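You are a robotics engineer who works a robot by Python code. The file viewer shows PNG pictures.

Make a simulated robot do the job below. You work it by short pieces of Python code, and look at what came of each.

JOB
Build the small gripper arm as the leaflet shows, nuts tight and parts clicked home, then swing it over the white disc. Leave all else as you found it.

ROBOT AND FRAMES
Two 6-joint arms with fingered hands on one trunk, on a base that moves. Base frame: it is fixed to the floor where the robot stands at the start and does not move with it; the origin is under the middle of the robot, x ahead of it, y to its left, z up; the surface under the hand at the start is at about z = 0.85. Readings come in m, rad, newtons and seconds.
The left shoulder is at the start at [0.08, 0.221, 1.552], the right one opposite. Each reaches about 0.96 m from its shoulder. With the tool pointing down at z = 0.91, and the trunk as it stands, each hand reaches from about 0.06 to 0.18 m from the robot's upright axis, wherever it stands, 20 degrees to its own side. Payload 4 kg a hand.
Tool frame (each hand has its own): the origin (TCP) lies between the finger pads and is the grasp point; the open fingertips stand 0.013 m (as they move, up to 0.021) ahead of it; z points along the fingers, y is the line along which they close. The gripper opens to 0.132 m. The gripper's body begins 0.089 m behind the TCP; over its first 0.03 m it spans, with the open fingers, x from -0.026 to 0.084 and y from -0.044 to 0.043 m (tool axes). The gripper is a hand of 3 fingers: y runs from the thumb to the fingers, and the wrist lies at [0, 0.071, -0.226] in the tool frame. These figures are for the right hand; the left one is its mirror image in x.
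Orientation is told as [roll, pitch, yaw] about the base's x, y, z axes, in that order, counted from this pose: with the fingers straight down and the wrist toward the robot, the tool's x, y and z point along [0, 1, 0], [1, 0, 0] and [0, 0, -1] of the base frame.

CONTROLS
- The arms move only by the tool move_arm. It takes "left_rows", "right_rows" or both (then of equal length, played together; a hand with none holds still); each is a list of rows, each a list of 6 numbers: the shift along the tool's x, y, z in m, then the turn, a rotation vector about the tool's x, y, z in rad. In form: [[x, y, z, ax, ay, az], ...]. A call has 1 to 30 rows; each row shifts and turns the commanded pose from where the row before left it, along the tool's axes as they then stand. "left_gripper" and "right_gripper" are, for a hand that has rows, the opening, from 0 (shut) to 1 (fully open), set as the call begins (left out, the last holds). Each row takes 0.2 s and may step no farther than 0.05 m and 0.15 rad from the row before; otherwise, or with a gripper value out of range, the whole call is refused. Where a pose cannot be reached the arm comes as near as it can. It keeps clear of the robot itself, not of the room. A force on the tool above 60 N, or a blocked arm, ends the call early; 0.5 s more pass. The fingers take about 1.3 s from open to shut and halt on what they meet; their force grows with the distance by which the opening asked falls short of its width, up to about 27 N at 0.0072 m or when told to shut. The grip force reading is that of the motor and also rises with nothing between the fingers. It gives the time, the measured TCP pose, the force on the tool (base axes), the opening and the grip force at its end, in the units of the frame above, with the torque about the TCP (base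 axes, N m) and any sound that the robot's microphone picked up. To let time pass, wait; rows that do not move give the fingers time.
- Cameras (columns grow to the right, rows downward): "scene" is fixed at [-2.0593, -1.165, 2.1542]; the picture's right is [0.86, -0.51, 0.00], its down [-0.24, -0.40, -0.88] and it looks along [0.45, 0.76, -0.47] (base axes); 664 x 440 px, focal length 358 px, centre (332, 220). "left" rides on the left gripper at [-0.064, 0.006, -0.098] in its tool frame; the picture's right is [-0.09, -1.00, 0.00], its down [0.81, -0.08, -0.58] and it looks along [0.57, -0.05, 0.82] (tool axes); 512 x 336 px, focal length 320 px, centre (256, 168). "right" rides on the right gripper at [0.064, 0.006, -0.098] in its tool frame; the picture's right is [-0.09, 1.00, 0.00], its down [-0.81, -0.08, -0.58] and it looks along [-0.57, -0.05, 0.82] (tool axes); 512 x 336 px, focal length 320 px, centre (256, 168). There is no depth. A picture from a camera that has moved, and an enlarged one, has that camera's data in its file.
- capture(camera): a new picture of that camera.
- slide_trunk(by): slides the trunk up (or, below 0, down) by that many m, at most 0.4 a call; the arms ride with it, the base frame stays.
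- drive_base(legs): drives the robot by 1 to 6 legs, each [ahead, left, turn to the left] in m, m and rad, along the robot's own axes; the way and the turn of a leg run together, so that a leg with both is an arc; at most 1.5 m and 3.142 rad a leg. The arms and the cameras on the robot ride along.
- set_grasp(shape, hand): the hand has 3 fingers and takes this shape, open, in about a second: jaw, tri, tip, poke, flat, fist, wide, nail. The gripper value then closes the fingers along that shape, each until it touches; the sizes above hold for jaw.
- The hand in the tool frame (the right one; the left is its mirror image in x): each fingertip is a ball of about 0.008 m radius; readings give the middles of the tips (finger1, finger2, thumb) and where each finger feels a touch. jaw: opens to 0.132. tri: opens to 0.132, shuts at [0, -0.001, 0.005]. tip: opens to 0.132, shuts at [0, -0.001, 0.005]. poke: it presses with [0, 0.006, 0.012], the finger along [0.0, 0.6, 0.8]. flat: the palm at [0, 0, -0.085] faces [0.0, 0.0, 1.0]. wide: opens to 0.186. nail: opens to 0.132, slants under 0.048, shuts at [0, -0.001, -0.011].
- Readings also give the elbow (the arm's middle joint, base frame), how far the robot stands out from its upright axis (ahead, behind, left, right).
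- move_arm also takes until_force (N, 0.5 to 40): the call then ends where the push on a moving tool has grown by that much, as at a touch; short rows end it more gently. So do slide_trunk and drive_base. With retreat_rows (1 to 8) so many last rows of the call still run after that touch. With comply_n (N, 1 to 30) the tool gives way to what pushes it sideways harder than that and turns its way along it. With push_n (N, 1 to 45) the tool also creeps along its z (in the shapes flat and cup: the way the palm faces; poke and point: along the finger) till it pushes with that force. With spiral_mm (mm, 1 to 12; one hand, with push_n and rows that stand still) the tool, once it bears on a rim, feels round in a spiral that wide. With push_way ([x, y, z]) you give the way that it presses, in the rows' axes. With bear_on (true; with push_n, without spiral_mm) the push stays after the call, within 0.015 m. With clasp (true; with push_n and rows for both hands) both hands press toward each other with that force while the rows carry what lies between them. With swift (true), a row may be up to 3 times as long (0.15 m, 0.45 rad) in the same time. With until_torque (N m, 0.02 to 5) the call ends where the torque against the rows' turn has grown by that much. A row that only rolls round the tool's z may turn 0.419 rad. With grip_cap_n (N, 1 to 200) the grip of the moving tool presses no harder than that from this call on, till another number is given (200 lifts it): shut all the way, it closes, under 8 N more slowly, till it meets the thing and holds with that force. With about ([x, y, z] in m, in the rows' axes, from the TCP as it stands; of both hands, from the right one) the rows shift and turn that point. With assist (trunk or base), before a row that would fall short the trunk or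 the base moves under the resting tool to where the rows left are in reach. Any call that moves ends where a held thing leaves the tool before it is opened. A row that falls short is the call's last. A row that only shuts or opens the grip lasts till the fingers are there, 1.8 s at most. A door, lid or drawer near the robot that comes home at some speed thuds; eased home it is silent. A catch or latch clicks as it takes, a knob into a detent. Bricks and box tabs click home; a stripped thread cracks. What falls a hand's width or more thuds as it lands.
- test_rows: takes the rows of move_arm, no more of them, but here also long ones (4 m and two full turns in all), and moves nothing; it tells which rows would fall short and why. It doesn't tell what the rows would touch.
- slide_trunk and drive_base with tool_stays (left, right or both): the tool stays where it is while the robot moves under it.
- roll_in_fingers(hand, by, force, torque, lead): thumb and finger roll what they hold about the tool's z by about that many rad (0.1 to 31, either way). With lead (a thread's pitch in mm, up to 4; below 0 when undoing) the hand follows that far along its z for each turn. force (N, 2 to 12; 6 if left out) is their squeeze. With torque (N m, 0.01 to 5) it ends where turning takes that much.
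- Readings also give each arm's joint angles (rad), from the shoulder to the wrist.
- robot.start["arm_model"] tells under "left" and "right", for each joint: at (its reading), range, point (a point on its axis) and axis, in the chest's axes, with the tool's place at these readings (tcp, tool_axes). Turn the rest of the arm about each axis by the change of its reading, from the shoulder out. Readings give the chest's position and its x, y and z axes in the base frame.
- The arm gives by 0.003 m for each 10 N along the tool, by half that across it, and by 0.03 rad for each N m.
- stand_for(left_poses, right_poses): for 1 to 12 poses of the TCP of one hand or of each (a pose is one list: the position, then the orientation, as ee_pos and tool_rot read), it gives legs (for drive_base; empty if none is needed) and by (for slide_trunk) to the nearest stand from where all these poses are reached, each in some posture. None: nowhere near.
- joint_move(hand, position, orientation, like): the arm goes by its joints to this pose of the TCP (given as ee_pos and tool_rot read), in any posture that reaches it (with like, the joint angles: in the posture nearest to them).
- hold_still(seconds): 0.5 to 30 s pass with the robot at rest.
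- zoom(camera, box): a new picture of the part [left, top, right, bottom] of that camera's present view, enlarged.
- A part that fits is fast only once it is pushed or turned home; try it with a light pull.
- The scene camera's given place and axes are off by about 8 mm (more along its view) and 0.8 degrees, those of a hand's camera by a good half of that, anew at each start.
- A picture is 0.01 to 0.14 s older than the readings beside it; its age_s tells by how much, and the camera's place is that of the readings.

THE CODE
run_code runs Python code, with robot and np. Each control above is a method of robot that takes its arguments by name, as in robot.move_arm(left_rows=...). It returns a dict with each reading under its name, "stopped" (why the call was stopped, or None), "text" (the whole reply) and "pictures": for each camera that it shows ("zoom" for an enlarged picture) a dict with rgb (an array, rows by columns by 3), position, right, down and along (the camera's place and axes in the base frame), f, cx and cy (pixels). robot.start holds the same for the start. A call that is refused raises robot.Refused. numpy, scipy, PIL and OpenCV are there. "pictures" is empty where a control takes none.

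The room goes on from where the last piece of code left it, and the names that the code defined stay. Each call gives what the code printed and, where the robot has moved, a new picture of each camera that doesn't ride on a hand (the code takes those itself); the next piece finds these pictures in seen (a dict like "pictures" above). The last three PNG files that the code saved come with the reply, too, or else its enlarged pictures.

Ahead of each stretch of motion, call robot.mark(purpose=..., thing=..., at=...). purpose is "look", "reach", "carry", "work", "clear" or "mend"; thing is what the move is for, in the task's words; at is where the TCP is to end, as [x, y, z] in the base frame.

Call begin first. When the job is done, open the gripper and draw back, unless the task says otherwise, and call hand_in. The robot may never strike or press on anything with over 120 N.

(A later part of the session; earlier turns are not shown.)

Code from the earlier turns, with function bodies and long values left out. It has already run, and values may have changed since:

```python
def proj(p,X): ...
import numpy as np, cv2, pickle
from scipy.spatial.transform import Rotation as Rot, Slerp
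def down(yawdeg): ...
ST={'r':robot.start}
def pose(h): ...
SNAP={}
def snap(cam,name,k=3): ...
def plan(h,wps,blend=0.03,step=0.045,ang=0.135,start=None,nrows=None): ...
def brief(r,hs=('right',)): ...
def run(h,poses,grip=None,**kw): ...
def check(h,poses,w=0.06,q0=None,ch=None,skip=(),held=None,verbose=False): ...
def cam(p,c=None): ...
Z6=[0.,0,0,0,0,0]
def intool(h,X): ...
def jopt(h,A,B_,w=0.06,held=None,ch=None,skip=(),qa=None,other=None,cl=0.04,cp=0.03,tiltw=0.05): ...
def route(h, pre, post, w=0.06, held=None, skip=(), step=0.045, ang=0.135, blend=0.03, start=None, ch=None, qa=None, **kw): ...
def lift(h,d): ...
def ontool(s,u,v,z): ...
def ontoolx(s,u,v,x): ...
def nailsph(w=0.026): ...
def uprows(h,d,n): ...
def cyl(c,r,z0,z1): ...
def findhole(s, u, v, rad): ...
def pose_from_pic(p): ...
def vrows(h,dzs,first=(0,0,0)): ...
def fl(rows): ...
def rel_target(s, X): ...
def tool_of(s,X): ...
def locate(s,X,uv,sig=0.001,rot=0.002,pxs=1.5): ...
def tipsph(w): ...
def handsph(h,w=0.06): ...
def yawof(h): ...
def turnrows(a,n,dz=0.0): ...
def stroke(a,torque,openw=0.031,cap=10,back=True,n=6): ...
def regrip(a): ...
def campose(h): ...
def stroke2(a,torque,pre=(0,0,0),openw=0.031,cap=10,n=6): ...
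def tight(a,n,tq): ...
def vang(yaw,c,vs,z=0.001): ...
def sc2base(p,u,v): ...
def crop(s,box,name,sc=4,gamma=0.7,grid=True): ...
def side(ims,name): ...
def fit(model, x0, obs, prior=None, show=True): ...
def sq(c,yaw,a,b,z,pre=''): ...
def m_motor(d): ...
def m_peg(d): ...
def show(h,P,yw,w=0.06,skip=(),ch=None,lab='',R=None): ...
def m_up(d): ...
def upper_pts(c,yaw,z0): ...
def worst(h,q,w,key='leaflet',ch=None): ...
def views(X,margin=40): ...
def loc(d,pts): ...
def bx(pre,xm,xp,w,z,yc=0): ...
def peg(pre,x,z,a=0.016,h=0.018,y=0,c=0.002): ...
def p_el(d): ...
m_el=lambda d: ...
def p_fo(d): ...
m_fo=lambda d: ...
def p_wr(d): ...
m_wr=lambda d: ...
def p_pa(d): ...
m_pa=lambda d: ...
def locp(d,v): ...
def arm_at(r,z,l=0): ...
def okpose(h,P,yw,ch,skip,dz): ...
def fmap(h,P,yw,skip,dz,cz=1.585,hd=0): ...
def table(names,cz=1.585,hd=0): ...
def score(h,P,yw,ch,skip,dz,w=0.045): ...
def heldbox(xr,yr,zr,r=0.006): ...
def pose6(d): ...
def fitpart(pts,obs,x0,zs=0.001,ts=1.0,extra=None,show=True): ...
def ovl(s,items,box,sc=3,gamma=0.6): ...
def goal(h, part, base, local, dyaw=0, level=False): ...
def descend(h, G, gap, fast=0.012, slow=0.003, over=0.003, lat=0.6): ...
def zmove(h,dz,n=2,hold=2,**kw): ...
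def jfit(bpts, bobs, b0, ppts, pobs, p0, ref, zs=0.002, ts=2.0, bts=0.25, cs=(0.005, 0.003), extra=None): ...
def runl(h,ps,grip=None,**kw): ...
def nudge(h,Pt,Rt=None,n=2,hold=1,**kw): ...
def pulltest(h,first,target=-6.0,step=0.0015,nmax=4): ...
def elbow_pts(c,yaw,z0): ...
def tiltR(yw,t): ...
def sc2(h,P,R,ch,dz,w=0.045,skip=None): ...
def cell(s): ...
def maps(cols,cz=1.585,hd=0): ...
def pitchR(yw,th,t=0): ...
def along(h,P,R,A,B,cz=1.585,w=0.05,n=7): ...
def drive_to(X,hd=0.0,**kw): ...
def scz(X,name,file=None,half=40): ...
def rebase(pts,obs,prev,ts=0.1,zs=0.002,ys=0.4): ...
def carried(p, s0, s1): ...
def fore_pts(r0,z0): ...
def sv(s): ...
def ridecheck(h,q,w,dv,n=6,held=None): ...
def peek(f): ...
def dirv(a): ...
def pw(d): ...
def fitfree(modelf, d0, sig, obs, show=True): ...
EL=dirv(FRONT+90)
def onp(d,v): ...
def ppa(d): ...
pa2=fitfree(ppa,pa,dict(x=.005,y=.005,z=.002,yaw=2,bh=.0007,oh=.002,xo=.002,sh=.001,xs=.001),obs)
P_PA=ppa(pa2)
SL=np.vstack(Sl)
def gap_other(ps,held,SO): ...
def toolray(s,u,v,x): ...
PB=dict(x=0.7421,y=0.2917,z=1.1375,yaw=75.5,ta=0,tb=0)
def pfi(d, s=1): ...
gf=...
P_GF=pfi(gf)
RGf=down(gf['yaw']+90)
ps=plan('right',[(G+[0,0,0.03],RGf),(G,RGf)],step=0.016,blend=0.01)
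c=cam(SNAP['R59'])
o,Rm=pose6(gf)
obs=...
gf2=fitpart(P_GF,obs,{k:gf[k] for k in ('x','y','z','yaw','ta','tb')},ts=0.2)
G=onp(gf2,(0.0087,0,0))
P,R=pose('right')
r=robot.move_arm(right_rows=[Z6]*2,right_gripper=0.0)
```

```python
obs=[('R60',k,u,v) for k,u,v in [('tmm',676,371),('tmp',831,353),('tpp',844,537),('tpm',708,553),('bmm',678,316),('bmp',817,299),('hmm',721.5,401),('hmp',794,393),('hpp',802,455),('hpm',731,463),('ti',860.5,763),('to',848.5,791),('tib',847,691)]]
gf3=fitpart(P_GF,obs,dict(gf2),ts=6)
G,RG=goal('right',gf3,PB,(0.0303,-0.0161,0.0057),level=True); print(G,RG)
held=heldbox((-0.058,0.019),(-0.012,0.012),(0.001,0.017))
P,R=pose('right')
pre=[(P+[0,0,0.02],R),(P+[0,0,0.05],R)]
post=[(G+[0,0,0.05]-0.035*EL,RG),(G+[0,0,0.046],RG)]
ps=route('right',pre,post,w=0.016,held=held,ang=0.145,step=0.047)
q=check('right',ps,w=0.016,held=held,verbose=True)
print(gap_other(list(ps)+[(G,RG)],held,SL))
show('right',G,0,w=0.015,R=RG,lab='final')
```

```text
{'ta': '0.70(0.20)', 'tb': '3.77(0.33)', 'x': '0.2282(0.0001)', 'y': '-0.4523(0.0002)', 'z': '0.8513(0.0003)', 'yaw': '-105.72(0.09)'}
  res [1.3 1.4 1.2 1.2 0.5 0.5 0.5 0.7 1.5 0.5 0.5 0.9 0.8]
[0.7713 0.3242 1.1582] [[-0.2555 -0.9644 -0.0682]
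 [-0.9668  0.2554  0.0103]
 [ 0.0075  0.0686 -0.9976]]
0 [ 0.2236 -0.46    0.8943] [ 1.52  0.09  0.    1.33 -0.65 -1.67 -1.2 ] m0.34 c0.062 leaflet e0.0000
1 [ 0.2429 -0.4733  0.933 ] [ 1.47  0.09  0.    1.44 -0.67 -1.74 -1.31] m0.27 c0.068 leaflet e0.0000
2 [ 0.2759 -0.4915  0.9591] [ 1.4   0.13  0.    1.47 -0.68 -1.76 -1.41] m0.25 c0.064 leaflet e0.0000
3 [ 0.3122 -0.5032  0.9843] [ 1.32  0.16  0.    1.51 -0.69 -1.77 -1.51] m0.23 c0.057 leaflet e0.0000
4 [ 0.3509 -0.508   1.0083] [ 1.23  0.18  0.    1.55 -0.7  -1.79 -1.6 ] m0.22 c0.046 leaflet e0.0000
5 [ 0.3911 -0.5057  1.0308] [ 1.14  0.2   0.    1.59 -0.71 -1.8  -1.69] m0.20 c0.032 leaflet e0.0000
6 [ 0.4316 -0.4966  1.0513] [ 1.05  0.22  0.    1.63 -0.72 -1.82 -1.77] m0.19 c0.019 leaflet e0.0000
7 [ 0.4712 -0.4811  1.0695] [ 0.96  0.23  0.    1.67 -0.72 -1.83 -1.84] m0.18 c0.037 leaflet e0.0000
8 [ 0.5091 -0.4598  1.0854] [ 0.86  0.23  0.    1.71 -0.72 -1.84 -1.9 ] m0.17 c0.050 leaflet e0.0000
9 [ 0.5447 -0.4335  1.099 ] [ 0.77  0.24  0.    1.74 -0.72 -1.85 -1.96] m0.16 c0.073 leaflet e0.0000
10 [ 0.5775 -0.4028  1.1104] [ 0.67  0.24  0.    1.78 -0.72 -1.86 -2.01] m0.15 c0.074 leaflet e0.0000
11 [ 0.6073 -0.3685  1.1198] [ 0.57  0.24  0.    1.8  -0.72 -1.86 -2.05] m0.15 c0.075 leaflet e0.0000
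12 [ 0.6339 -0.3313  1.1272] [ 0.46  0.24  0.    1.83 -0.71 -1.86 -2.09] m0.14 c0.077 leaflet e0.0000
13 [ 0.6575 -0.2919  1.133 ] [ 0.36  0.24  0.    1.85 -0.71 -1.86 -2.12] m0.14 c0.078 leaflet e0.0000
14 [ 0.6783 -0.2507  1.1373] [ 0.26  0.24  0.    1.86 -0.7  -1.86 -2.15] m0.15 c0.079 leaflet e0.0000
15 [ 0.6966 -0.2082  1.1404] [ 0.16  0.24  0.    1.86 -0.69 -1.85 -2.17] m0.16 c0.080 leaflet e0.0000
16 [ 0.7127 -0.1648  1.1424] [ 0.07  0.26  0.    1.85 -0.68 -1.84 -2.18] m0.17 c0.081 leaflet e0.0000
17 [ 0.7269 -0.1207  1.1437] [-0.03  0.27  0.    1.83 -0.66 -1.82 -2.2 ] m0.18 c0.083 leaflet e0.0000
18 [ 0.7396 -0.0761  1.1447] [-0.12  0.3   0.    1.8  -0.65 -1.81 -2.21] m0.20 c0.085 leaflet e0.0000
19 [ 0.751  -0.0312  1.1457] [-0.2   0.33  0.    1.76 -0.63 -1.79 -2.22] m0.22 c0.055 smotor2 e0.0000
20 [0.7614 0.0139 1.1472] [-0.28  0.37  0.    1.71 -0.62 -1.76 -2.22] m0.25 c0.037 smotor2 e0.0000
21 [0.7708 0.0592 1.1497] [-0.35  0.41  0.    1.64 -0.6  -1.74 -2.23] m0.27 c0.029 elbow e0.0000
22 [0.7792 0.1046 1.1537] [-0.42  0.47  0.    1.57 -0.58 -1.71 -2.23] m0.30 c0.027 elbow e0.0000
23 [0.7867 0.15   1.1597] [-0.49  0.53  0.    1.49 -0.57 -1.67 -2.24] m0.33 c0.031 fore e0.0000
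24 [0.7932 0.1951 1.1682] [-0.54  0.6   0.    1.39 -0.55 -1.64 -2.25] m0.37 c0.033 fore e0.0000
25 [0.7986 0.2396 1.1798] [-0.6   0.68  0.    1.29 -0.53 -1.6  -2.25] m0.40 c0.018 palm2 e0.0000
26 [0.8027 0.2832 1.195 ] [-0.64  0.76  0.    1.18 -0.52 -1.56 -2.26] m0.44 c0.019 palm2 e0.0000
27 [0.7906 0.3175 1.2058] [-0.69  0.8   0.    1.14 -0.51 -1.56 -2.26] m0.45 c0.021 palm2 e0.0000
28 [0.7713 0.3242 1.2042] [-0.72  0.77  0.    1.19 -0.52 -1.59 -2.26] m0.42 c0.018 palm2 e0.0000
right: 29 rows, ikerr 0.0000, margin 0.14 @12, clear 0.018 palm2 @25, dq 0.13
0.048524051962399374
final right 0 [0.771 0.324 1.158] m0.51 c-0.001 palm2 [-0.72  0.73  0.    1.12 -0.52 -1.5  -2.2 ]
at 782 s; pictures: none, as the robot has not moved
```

```python
def bulge(ps,i0,s,v,lo=1,hi=None):
    hi=len(ps)-1 if hi is None else hi
    return [(P_+(np.exp(-((i-i0)/s)**2) if lo<=i<hi else 0)*np.array(v),R_) for i,(P_,R_) in enumerate(ps)]
ps2=bulge(bulge(ps,6,3.2,(0,-0.026,0.012)),24,2.5,(0.008,0,0.008))
ps3=plan('right',[(P+[0,0,0.012],R)]+ps2,blend=0.004,step=0.047,ang=0.145)
print(len(ps3)); q=check('right',ps3[:15],w=0.016,held=held); q=check('right',ps3,w=0.016,held=held)
if len(ps3)<=30:
    robot.mark(purpose='carry',thing='green finger',at=[float(v) for v in G])
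    r=run('right',ps3)
    snap('right','R61')
    c=cam(SNAP['R61']); o,Rm=pose6(PB)
    for k in ['tmm','tmp','tpp','tpm','spp','spm','rsmm','rsmp','lsmm','lsmp','lspp','lspm','ppp','ppm','o']: print(k,np.round(proj(c,o+Rm@np.array(P_PA[k])),0),end='; ')
```

```text
30
right: 15 rows, ikerr 0.0000, margin 0.14 @13, clear 0.042 leaflet @7, dq 0.13
right: 30 rows, ikerr 0.0000, margin 0.14 @13, clear 0.018 palm2 @29, dq 0.13
  > right joints allow a turn about the tool's z of: [1.222, -0.698]
 t=789.3 right pos [0.7695, 0.3301, 1.2031] rpy [  0.5  -4.1 165.2] F [-0.1, 0.0, 0.0] M [-0.01, -0.02, 0.0] w 0.0142 gf 26.8
    {'right_touch': [[0.0106, 0.0108, 0.0049], [-0.0108, 0.0106, 0.0043], [0.0007, -0.0082, 0.0042]]}
tmm [628. -67.]; tmp [1067. -120.]; tpp [1050.  151.]; tpm [670. 198.]; spp [993. 270.]; spm [695. 306.]; rsmm [719. 238.]; rsmp [771. 232.]; lsmm [929. 213.]; lsmp [981. 207.]; lspp [980. 257.]; lspm [930. 263.]; ppp [935. 505.]; ppm [780. 523.]; o [863. 464.];
at 789 s; pictures: scene, R61.png
```

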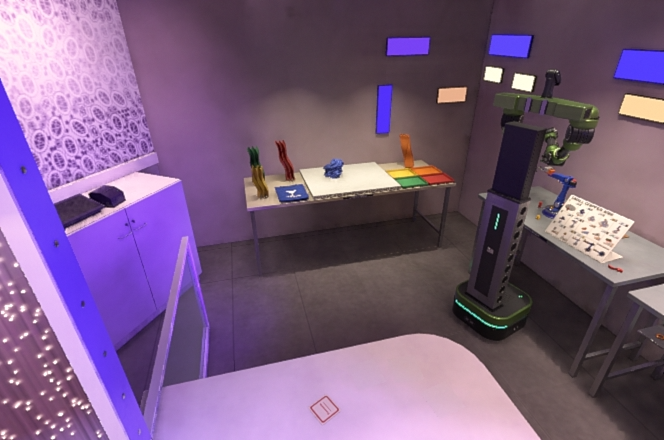

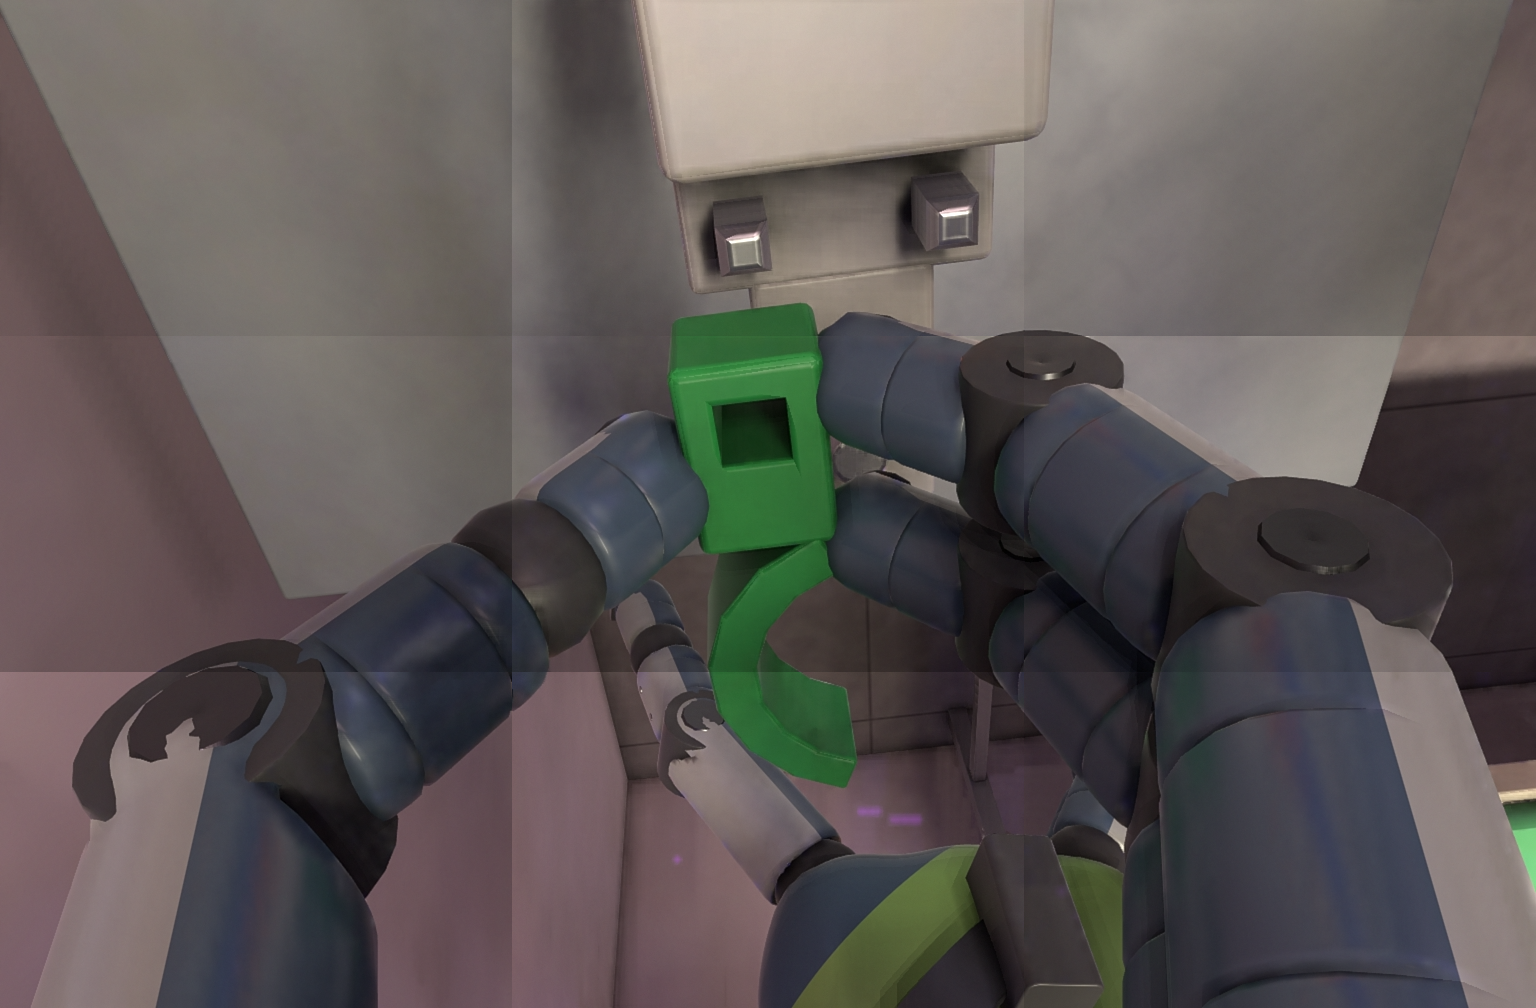

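```python
crop('R61',(650,110,1060,320),'a.png',sc=3.5,gamma=0.8)
crop('R61',(655,290,875,800),'b.png',sc=2.8,gamma=0.6)
```

```text
at 789 s; pictures: a.png, b.png
```

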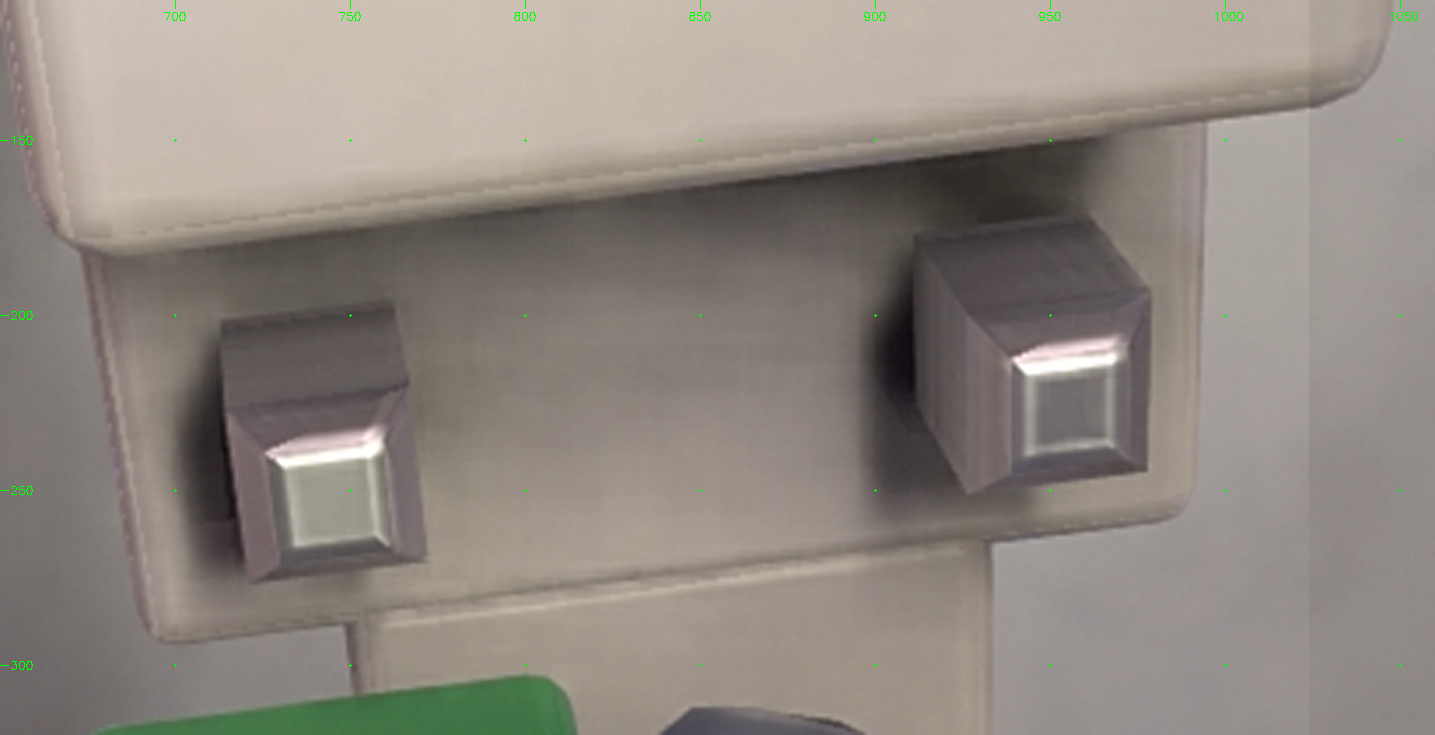

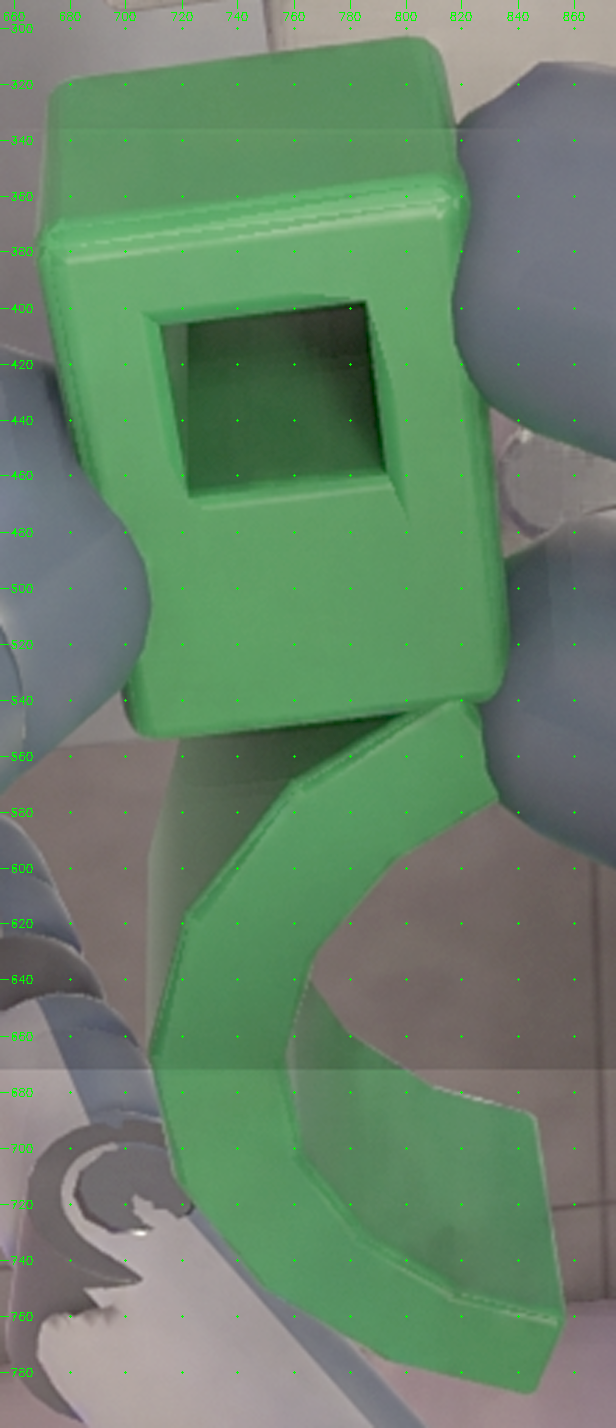

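```python
bobs=[('R61',k,u,v) for k,u,v in [('tpp',1044,137),('tpm',666,185),('spp',991,257),('spm',693,295),('rbmm',713,201.5),('rbmp',762,195.5),('rsmm',715,226),('rsmp',766.5,219.5),('rspp',771.5,270),('rspm',721,276),
  ('lbmm',911,177.5),('lbmp',961,171.5),('lsmm',926,199.5),('lsmp',979,193),('lspp',977.5,244.5),('lspm',926.5,251),('lbpm',912,225)]]
pa4=fitfree(ppa,{**pa2,**PB},dict(x=.005,y=.005,z=.002,yaw=1,ta=.2,tb=.2,sh=.001,xs=.0007,ys=.0003,sa=.0003,ph=.0005,ls=.0005),bobs)
P_PA=ppa(pa4)
pobs=[('R61',k,u,v) for k,u,v in [('tmm',667,376),('tmp',822,357.5),('tpp',836,539),('tpm',701,555),('bmm',673,319),('bmp',811,302),('hmm',712.5,406),('hmp',785.5,397.5),('hpp',793,458.5),('hpm',722.5,467),('ti',857,762),('to',846,788),('tib',846.5,688)]]
p0=carried(gf3,'R60','R61')
res=jfit(P_PA,bobs,{k:pa4[k] for k in ('x','y','z','yaw','ta','tb')},P_GF,pobs,p0,'R61',ts=4)
b61,p61=res[:2]
LG=(pa4['xs'],-pa4['ys'],pa4['ph'])
G,RG=goal('right',p61,b61,LG,level=True)
print(G,G-pose('right')[0],Rot.from_matrix(RG@pose('right')[1].T).as_rotvec(degrees=True))
```

```text
{'x': '0.7420(0.0001)', 'y': '0.2903(0.0002)', 'z': '1.1360(0.0005)', 'yaw': '75.7405(0.1347)', 'ta': '0.0535(0.1920)', 'tb': '0.0941(0.1690)', 'sh': '0.0143(0.0003)', 'xs': '0.0305(0.0002)', 'ys': '0.0163(0.0001)', 'sa': '0.0081(0.0001)', 'ph': '0.0060(0.0004)', 'ls': '0.0419(0.0002)'}
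  res [1.2 0.4 0.6 0.4 0.2 0.3 0.8 0.3 0.4 0.4 0.7 1.3 0.3 0.6 0.2 0.4 0.2]
base {'x': 0.742, 'y': 0.2903, 'z': 1.136, 'yaw': 75.7578, 'ta': 0.089, 'tb': 0.1466} [0.9 0.4 0.6 0.6 0.2 0.2 0.7 0.3 0.4 0.4 0.7 1.3 0.3 0.6 0.2 0.3 0.2]
part {'x': 0.7678, 'y': 0.3204, 'z': 1.1867, 'yaw': 76.0557, 'ta': -0.4461, 'tb': 1.7925} [1.1 1.  2.  1.4 0.6 0.2 0.1 0.1 0.7 0.2 1.2 0.8 1.1]
part in base frame [ 0.0355 -0.0175  0.0507] +- [0.0001 0.0003 0.0005] cam corr [] {}
[0.7666 0.3254 1.1585] [-0.0029 -0.0047 -0.0446] [ 0.4415 -1.7936 -0.2978]
at 789 s; pictures: none, as the robot has not moved
```

```python
p1,p2=descend('right',(G,RG),0.021)
r=run('right',p1,until_force=4)
print(G-pose('right')[0])
snap('right','R62')
c=cam(SNAP['R62']); o,Rm=pose6(b61)
for k in ['tpp','tpm','rbmm','rbmp','lbmm','lbmp','lsmm','lsmp']: print(k,np.round(proj(c,o+Rm@np.array(P_PA[k])),0),end='; ')
crop('R62',(590,170,1110,430),'a.png',sc=2.8,gamma=0.7)
```

```text
> right joints allow a turn about the tool's z of: [1.396, -0.698]
 t=791.0 right pos [0.7667, 0.3245, 1.1781] rpy [ -0.2  -2.7 165.2] F [0.6, 0.2, 0.2] M [-0.01, 0.01, 0.01] w 0.0142 gf 27.1
    {'right_touch': [[0.0111, 0.0101, 0.0051], [-0.0111, 0.0101, 0.0041], [0.0003, -0.008, 0.0039]]}
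[-0.0001  0.0009 -0.0196]
tpp [1084.  240.]; tpm [649. 290.]; rbmm [708. 286.]; rbmp [763. 279.]; lbmm [930. 260.]; lbmp [985. 254.]; lsmm [946. 294.]; lsmp [1006.  287.];
at 791 s; pictures: scene, R62.png, a.png
```

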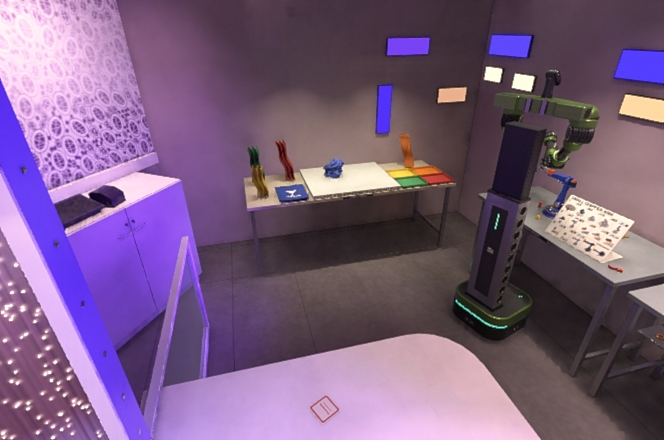

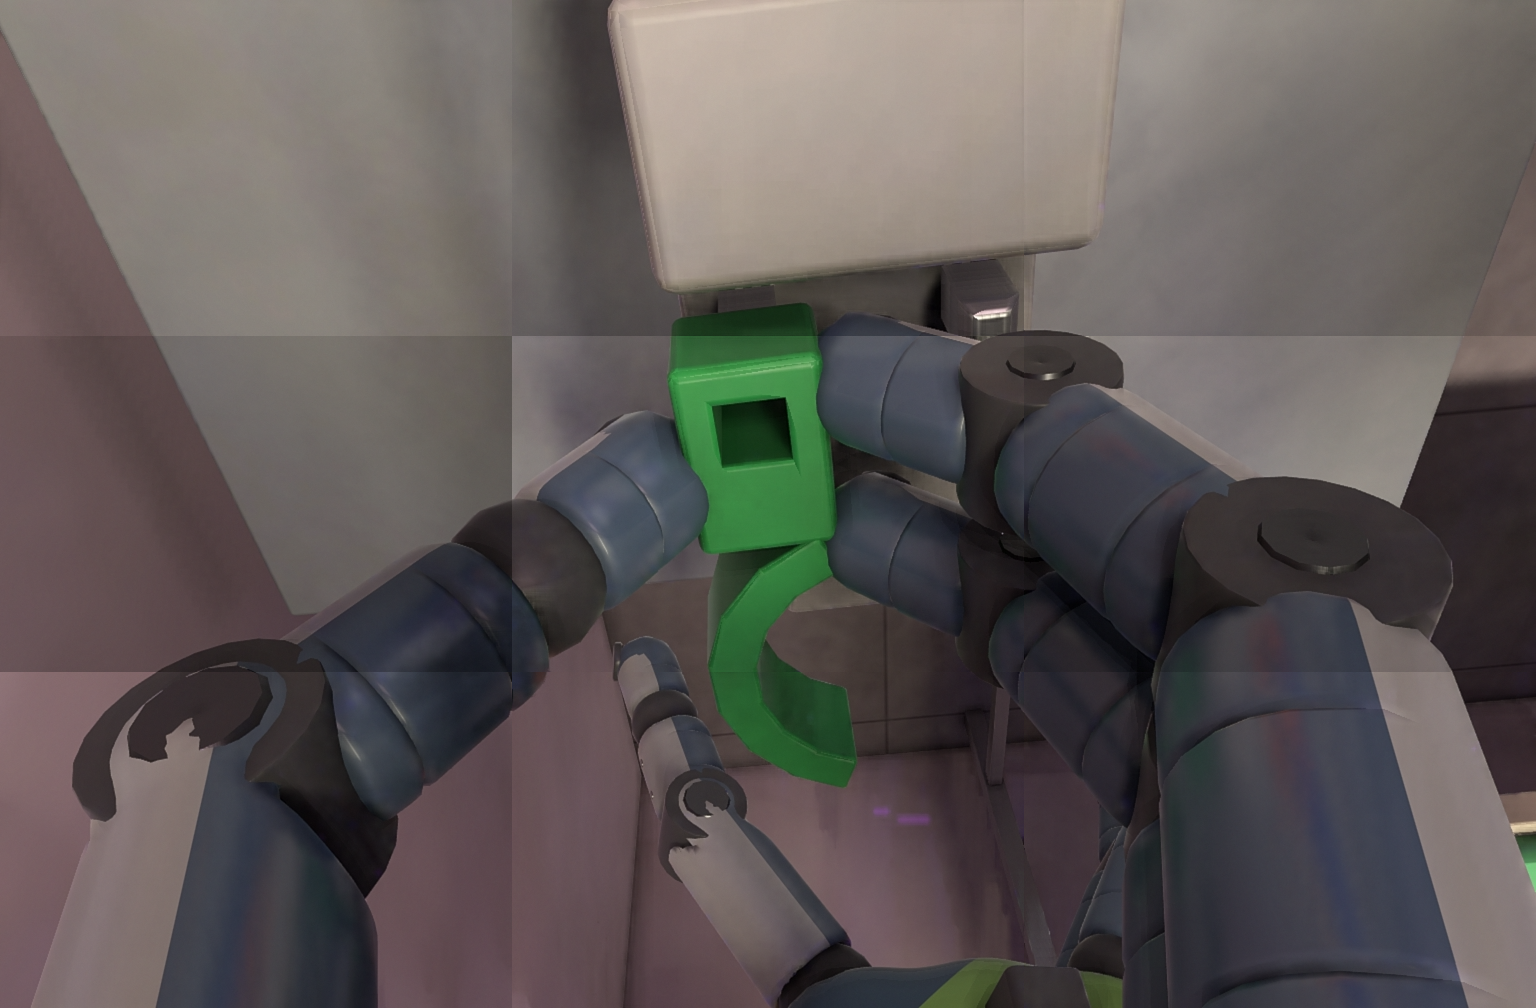

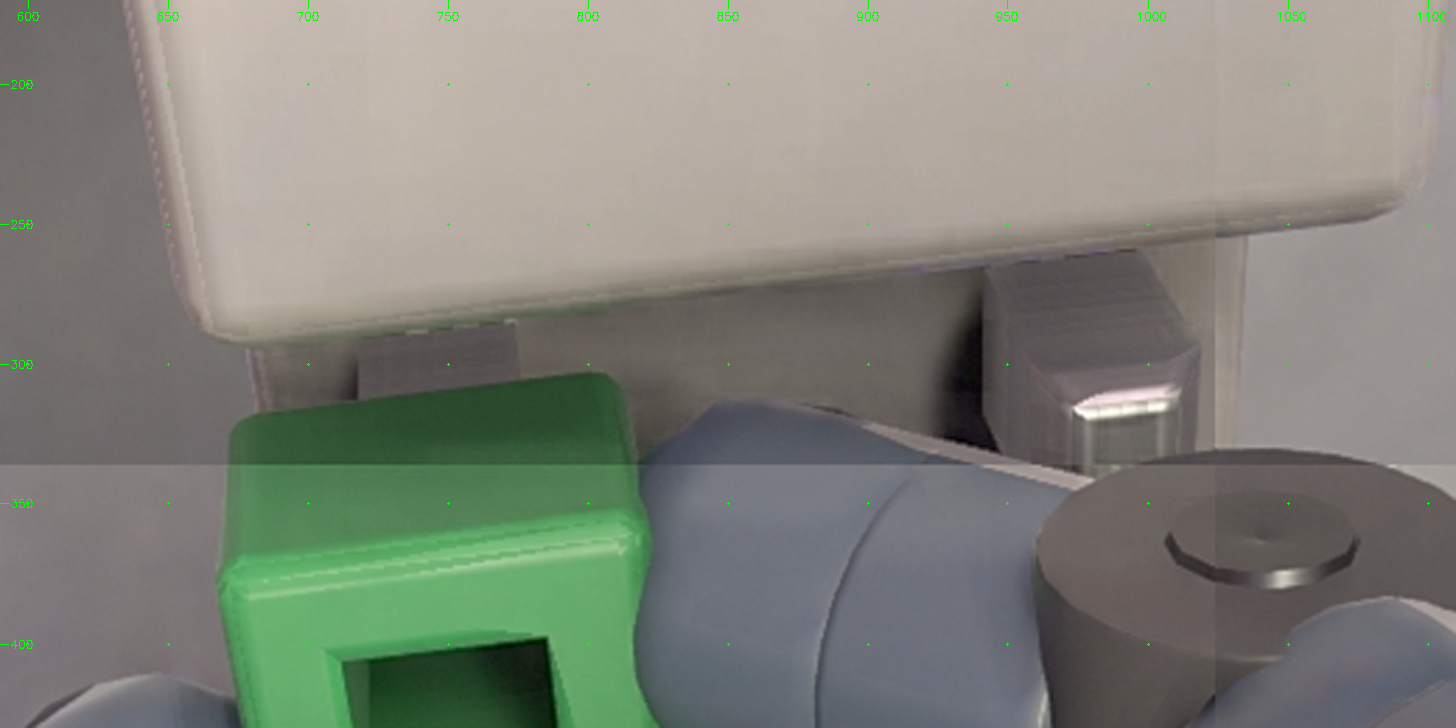

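```python
bobs2=[('R62',k,u,v) for k,u,v in [('tpp',1097,245),('tpm',660,295),('rbmm',718,291),('rbmp',773.5,284.5),('lbmm',941,265),('lbmp',996,258.5),('lsmm',959,299.5),('lsmp',1018.5,292.5)]]
pobs2=[('R62',k,u,v) for _,k,u,v in pobs]
res=jfit(P_PA,bobs+bobs2,b61,P_GF,pobs2,carried(p61,'R61','R62'),'R62',ts=4)
b62,p62=res[:2]
G,RG=goal('right',p62,b62,LG,level=True)
print(G,G-pose('right')[0],Rot.from_matrix(RG@pose('right')[1].T).as_rotvec(degrees=True))
```

```text
base {'x': 0.7408, 'y': 0.2912, 'z': 1.1368, 'yaw': 75.7738, 'ta': 0.2721, 'tb': 0.1965} [0.7 0.5 0.7 0.7 0.2 0.2 0.7 0.2 0.4 0.3 0.6 1.1 0.3 0.7 0.2 0.3 0.3 1.2 0.9 0.4 0.6 0.1 0.3 1.2 1. ]
part {'x': 0.7642, 'y': 0.3158, 'z': 1.1635, 'yaw': 76.0245, 'ta': -0.1585, 'tb': 0.3036} [1.1 1.  2.  1.4 0.6 0.2 0.1 0.1 0.7 0.2 1.2 0.8 1.1]
part in base frame [ 0.0297 -0.0166  0.0266] +- [0.0001 0.0003 0.0005] cam corr [[ 1.4 -0.5 -0.1 -1.3  0.6  0.9]] {}
[0.7666 0.3253 1.1575] [-0.0001  0.0008 -0.0206] [ 0.1578 -0.304  -0.2507]
at 791 s; pictures: none, as the robot has not moved
```

```python
P,R=pose('right')
robot.mark(purpose='work',thing='green finger',at=[float(v) for v in G])
n=8; e2=(G-P)[:2]*0.8
ps=[(np.r_[P[:2]+e2,P[2]+(G[2]-0.004-P[2])*(i+1)/n],R) for i in range(n)]
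r=run('right',ps,until_force=7)
print(G)
snap('right','R63')
```

```text
STOPPED: stopped in row 8 (right hand): the force on the tool changed by as much as was asked; the commanded pose now lies on the row's line, as far along as the tool got
  > right joints allow a turn about the tool's z of: [1.222, -0.698]
  > heard: snap
  > stopped in row 8 (right hand): the force on the tool changed by as much as was asked; the commanded pose now lies on the row's line, as far along as the tool got
 t=793.2 right pos [0.7669, 0.3243, 1.1614] rpy [ -0.1  -2.5 165.3] F [-1.7, 0.2, 1.7] M [-0.04, -0.01, -0.03] w 0.0143 gf 27.1
    {'right_touch': [[0.011, 0.0095, 0.0033], [-0.0116, 0.0098, 0.004], [-0.0003, -0.0075, 0.005]]}
[0.7666 0.3253 1.1575]
at 793 s; pictures: scene, R63.png
```

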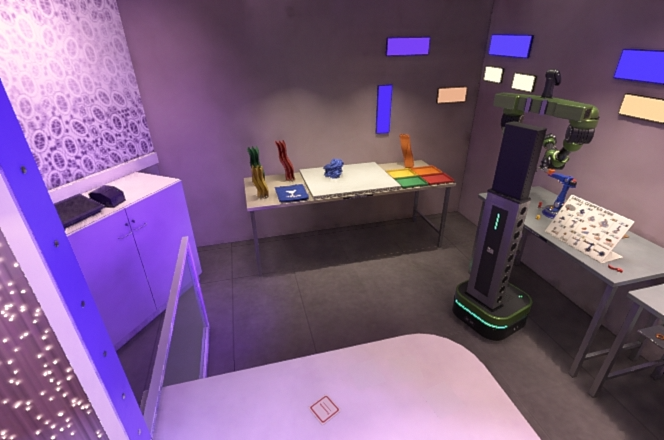

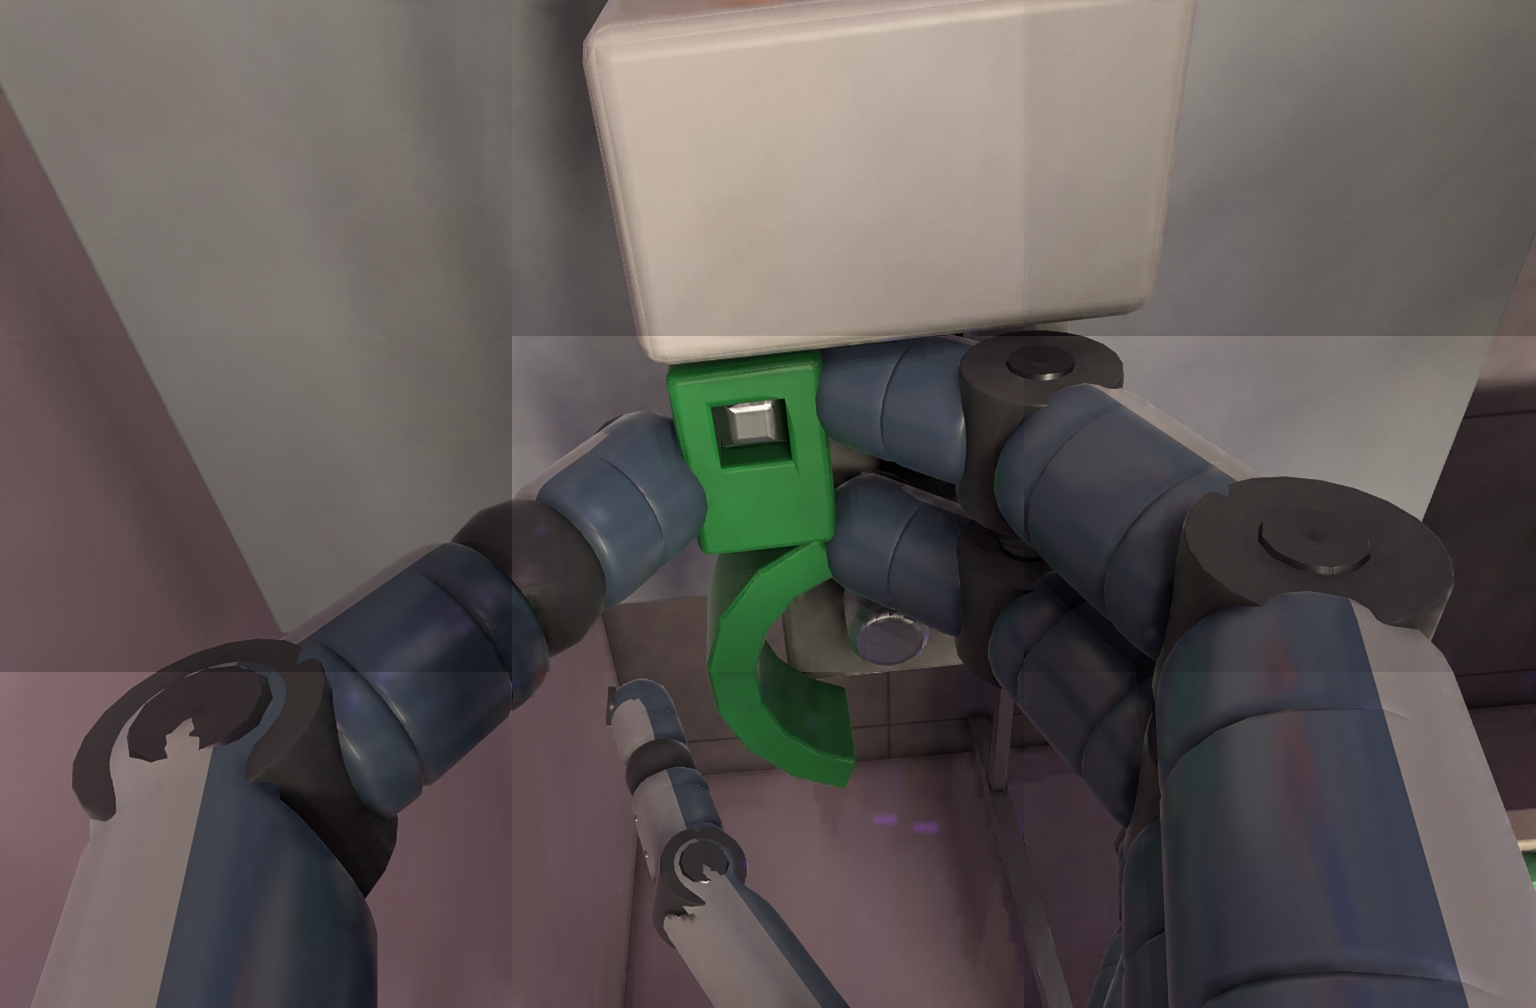

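```python
crop('R63',(640,330,880,570),'a.png',sc=4.5,gamma=0.7)
crop('R63',(760,560,980,700),'b.png',sc=4.5,gamma=0.6)
c=cam(SNAP['R63']); o,Rm=pose6(b62)
for k in ['tpp','tpm','tmm','tmp','rtmm','rtmp','rtpp','rtpm','rspp','rspm','o','ppm']: print(k,np.round(proj(c,o+Rm@np.array(P_PA[k])),0),end='; ')
scz(onp(PB,(0.04,0,0.01)),'S4',half=14)
```

```text
tpp [1175.  298.]; tpm [662. 355.]; tmm [600.  20.]; tmp [1229.  -57.]; rtmm [747. 401.]; rtmp [781. 397.]; rtpp [784. 427.]; rtpm [751. 430.]; rspp [801. 431.]; rspm [737. 438.]; o [909. 638.]; ppm [805. 679.];
at 793 s; pictures: a.png, b.png, S4.png
```

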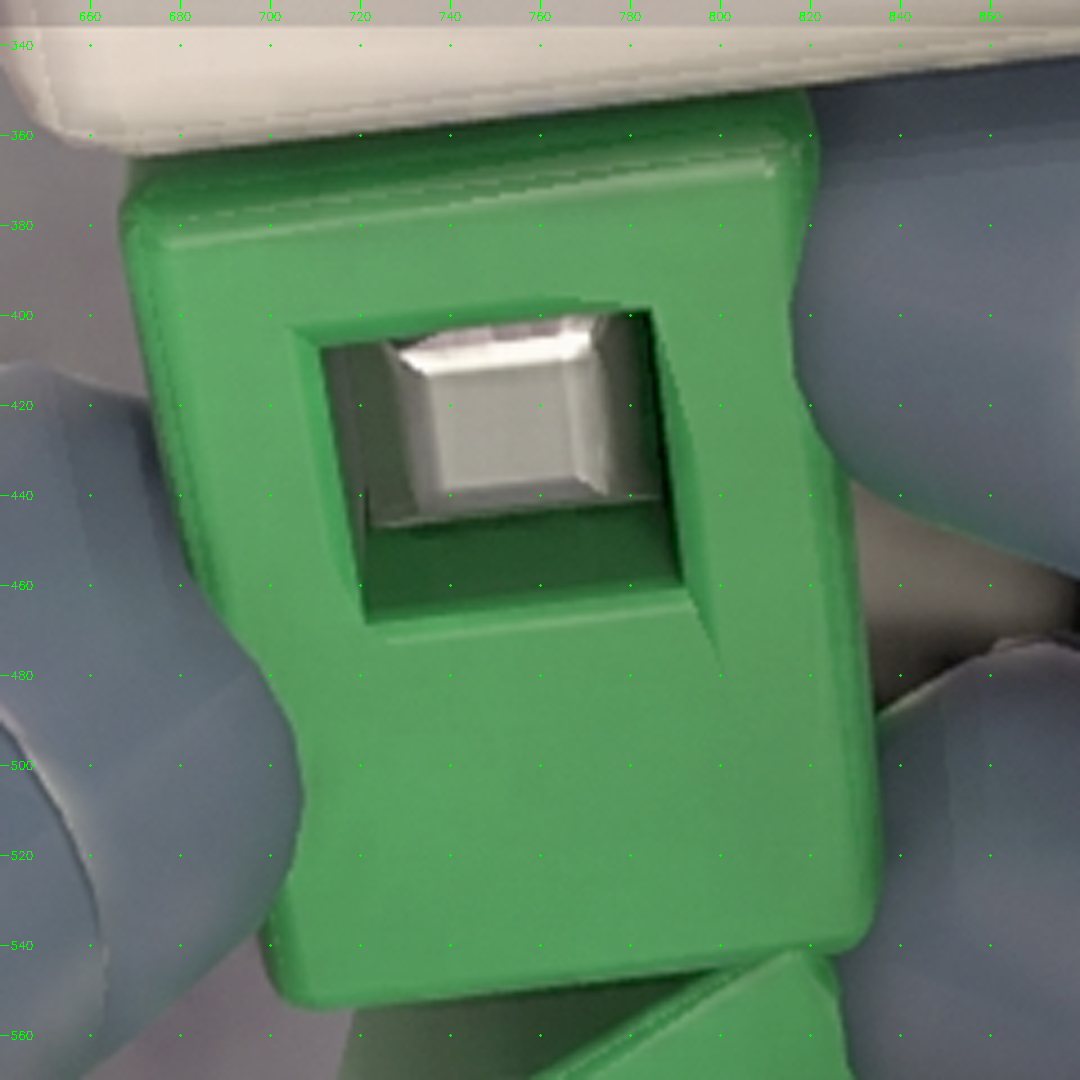

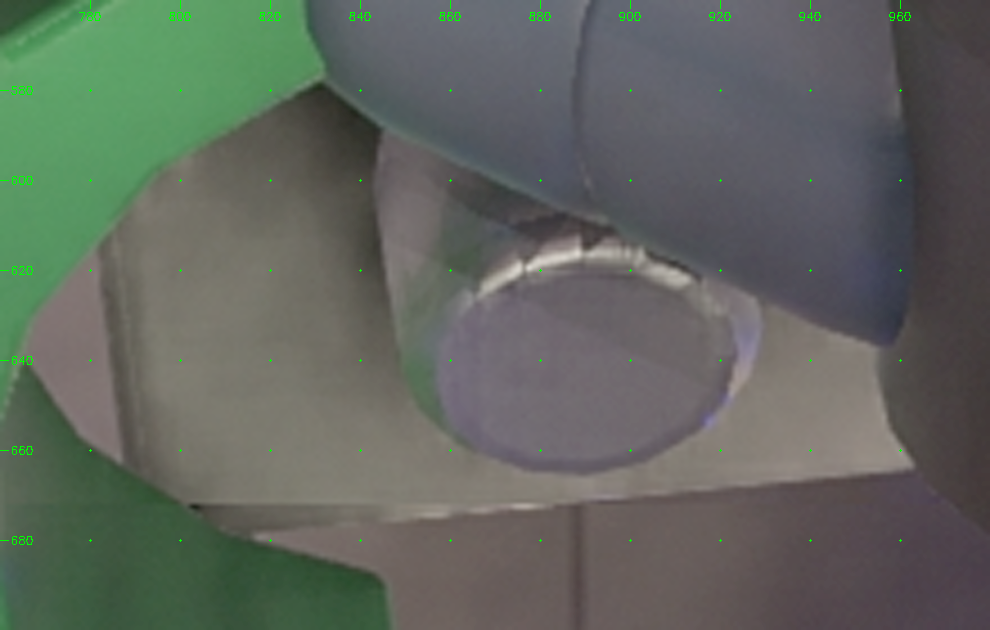

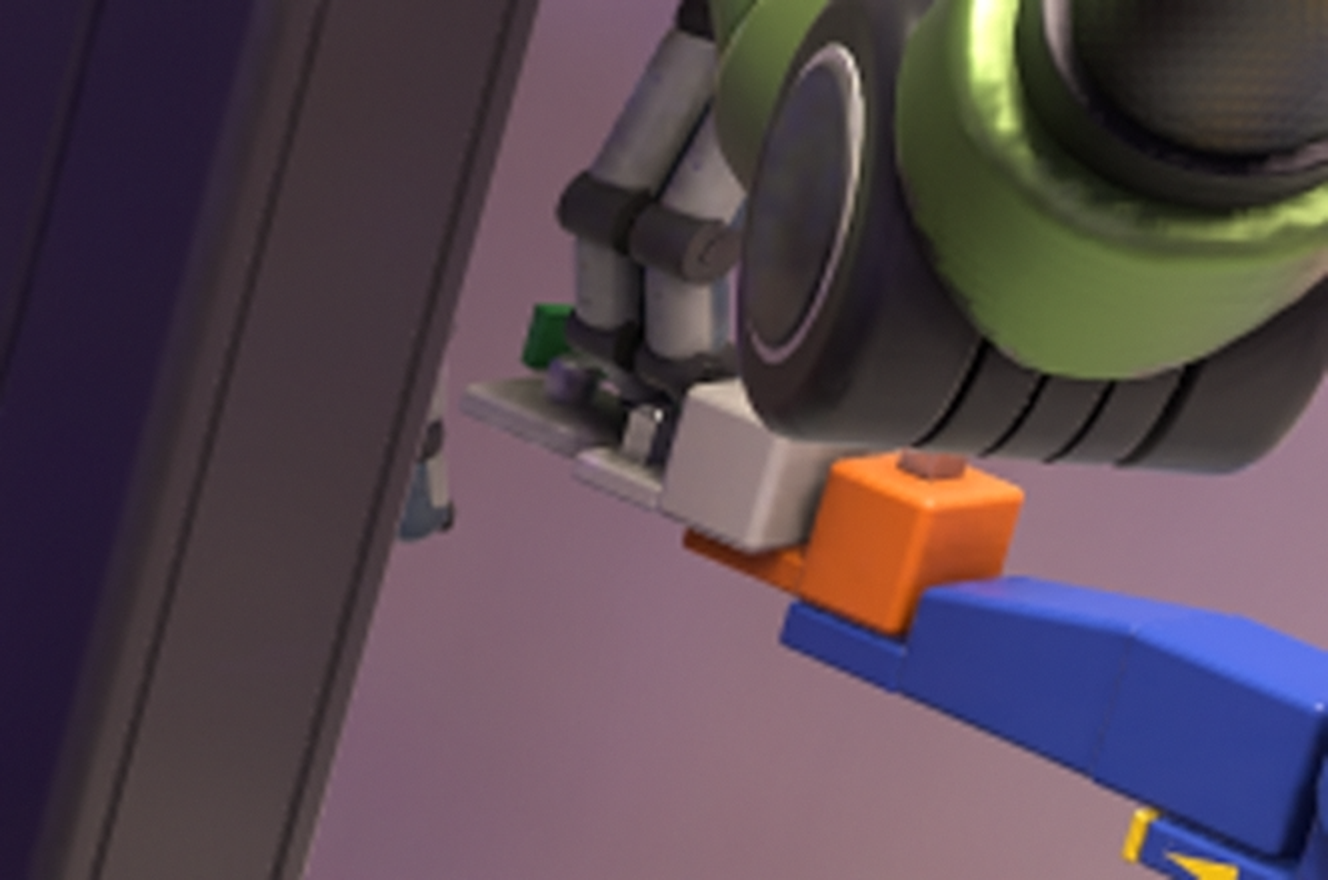

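```python
bobs3=[('R63',k,u,v) for k,u,v in [('tpp',1153,311),('tpm',648,367),('tmm',581,36),('rspm',722,447),('rspp',787,440),('rtpm',734,443),('rtpp',774,440),('ppm',791,684)]]
pobs3=[('R63',k,u-1,v+0.7) for _,k,u,v in pobs if k[0]!='b']
res=jfit(P_PA,bobs+bobs2+[b for b in bobs3 if b[1][:2]!='rt'],b62,P_GF,pobs3,carried(p62,'R62','R63'),'R63',ts=4)
b63,p63=res[:2]
print(LG, pa4['sh'])
```

```text
base {'x': 0.7429, 'y': 0.2918, 'z': 1.1367, 'yaw': 75.5914, 'ta': 0.1393, 'tb': 0.0113} [0.9 0.5 0.7 0.6 0.1 0.2 0.7 0.2 0.4 0.3 0.6 1.2 0.3 0.7 0.2 0.3 0.3 1.3 0.6 0.4 0.6 0.2 0.5 1.2 0.9 0.8 2.1 1.1 0.6 0.9 1.1]
part {'x': 0.7661, 'y': 0.3168, 'z': 1.1451, 'yaw': 75.9945, 'ta': -0.2415, 'tb': -0.1705} [1.1 1.  2.  1.3 0.  0.1 0.7 0.1 1.2 0.8 0.9]
part in base frame [ 0.03   -0.0163  0.0083] +- [0.0002 0.0004 0.0006] cam corr [[ 0.1 -2.6 -2.6  0.4  1.5  0.8]
 [-3.6 -3.1 -2.6  1.7  1.1  0. ]] {}
(np.float64(0.030461999722329818), np.float64(-0.01632927952928658), np.float64(0.005983621252181526)) 0.014306555743170937
at 793 s; pictures: none, as the robot has not moved
```

```python
r=zmove('right',0.0028,n=1,hold=3)
snap('right','R64')
crop('R64',(640,330,880,570),'a.png',sc=4.5,gamma=0.7)
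```

```text
> right joints allow a turn about the tool's z of: [1.222, -0.698]
 t=794.1 right pos [0.7665, 0.3246, 1.1611] rpy [ -0.1  -2.5 165.3] F [0.5, 1.2, -1.0] M [-0.02, -0.04, -0.02] w 0.0142 gf 27.6
    {'right_mean force': [0.02, 0.26, -0.62], 'right_touch': [[0.0109, 0.0083, 0.0036], [-0.011, 0.0102, 0.004], [-0.0006, -0.0079, 0.0041]]}
at 794 s; pictures: scene, R64.png, a.png
```

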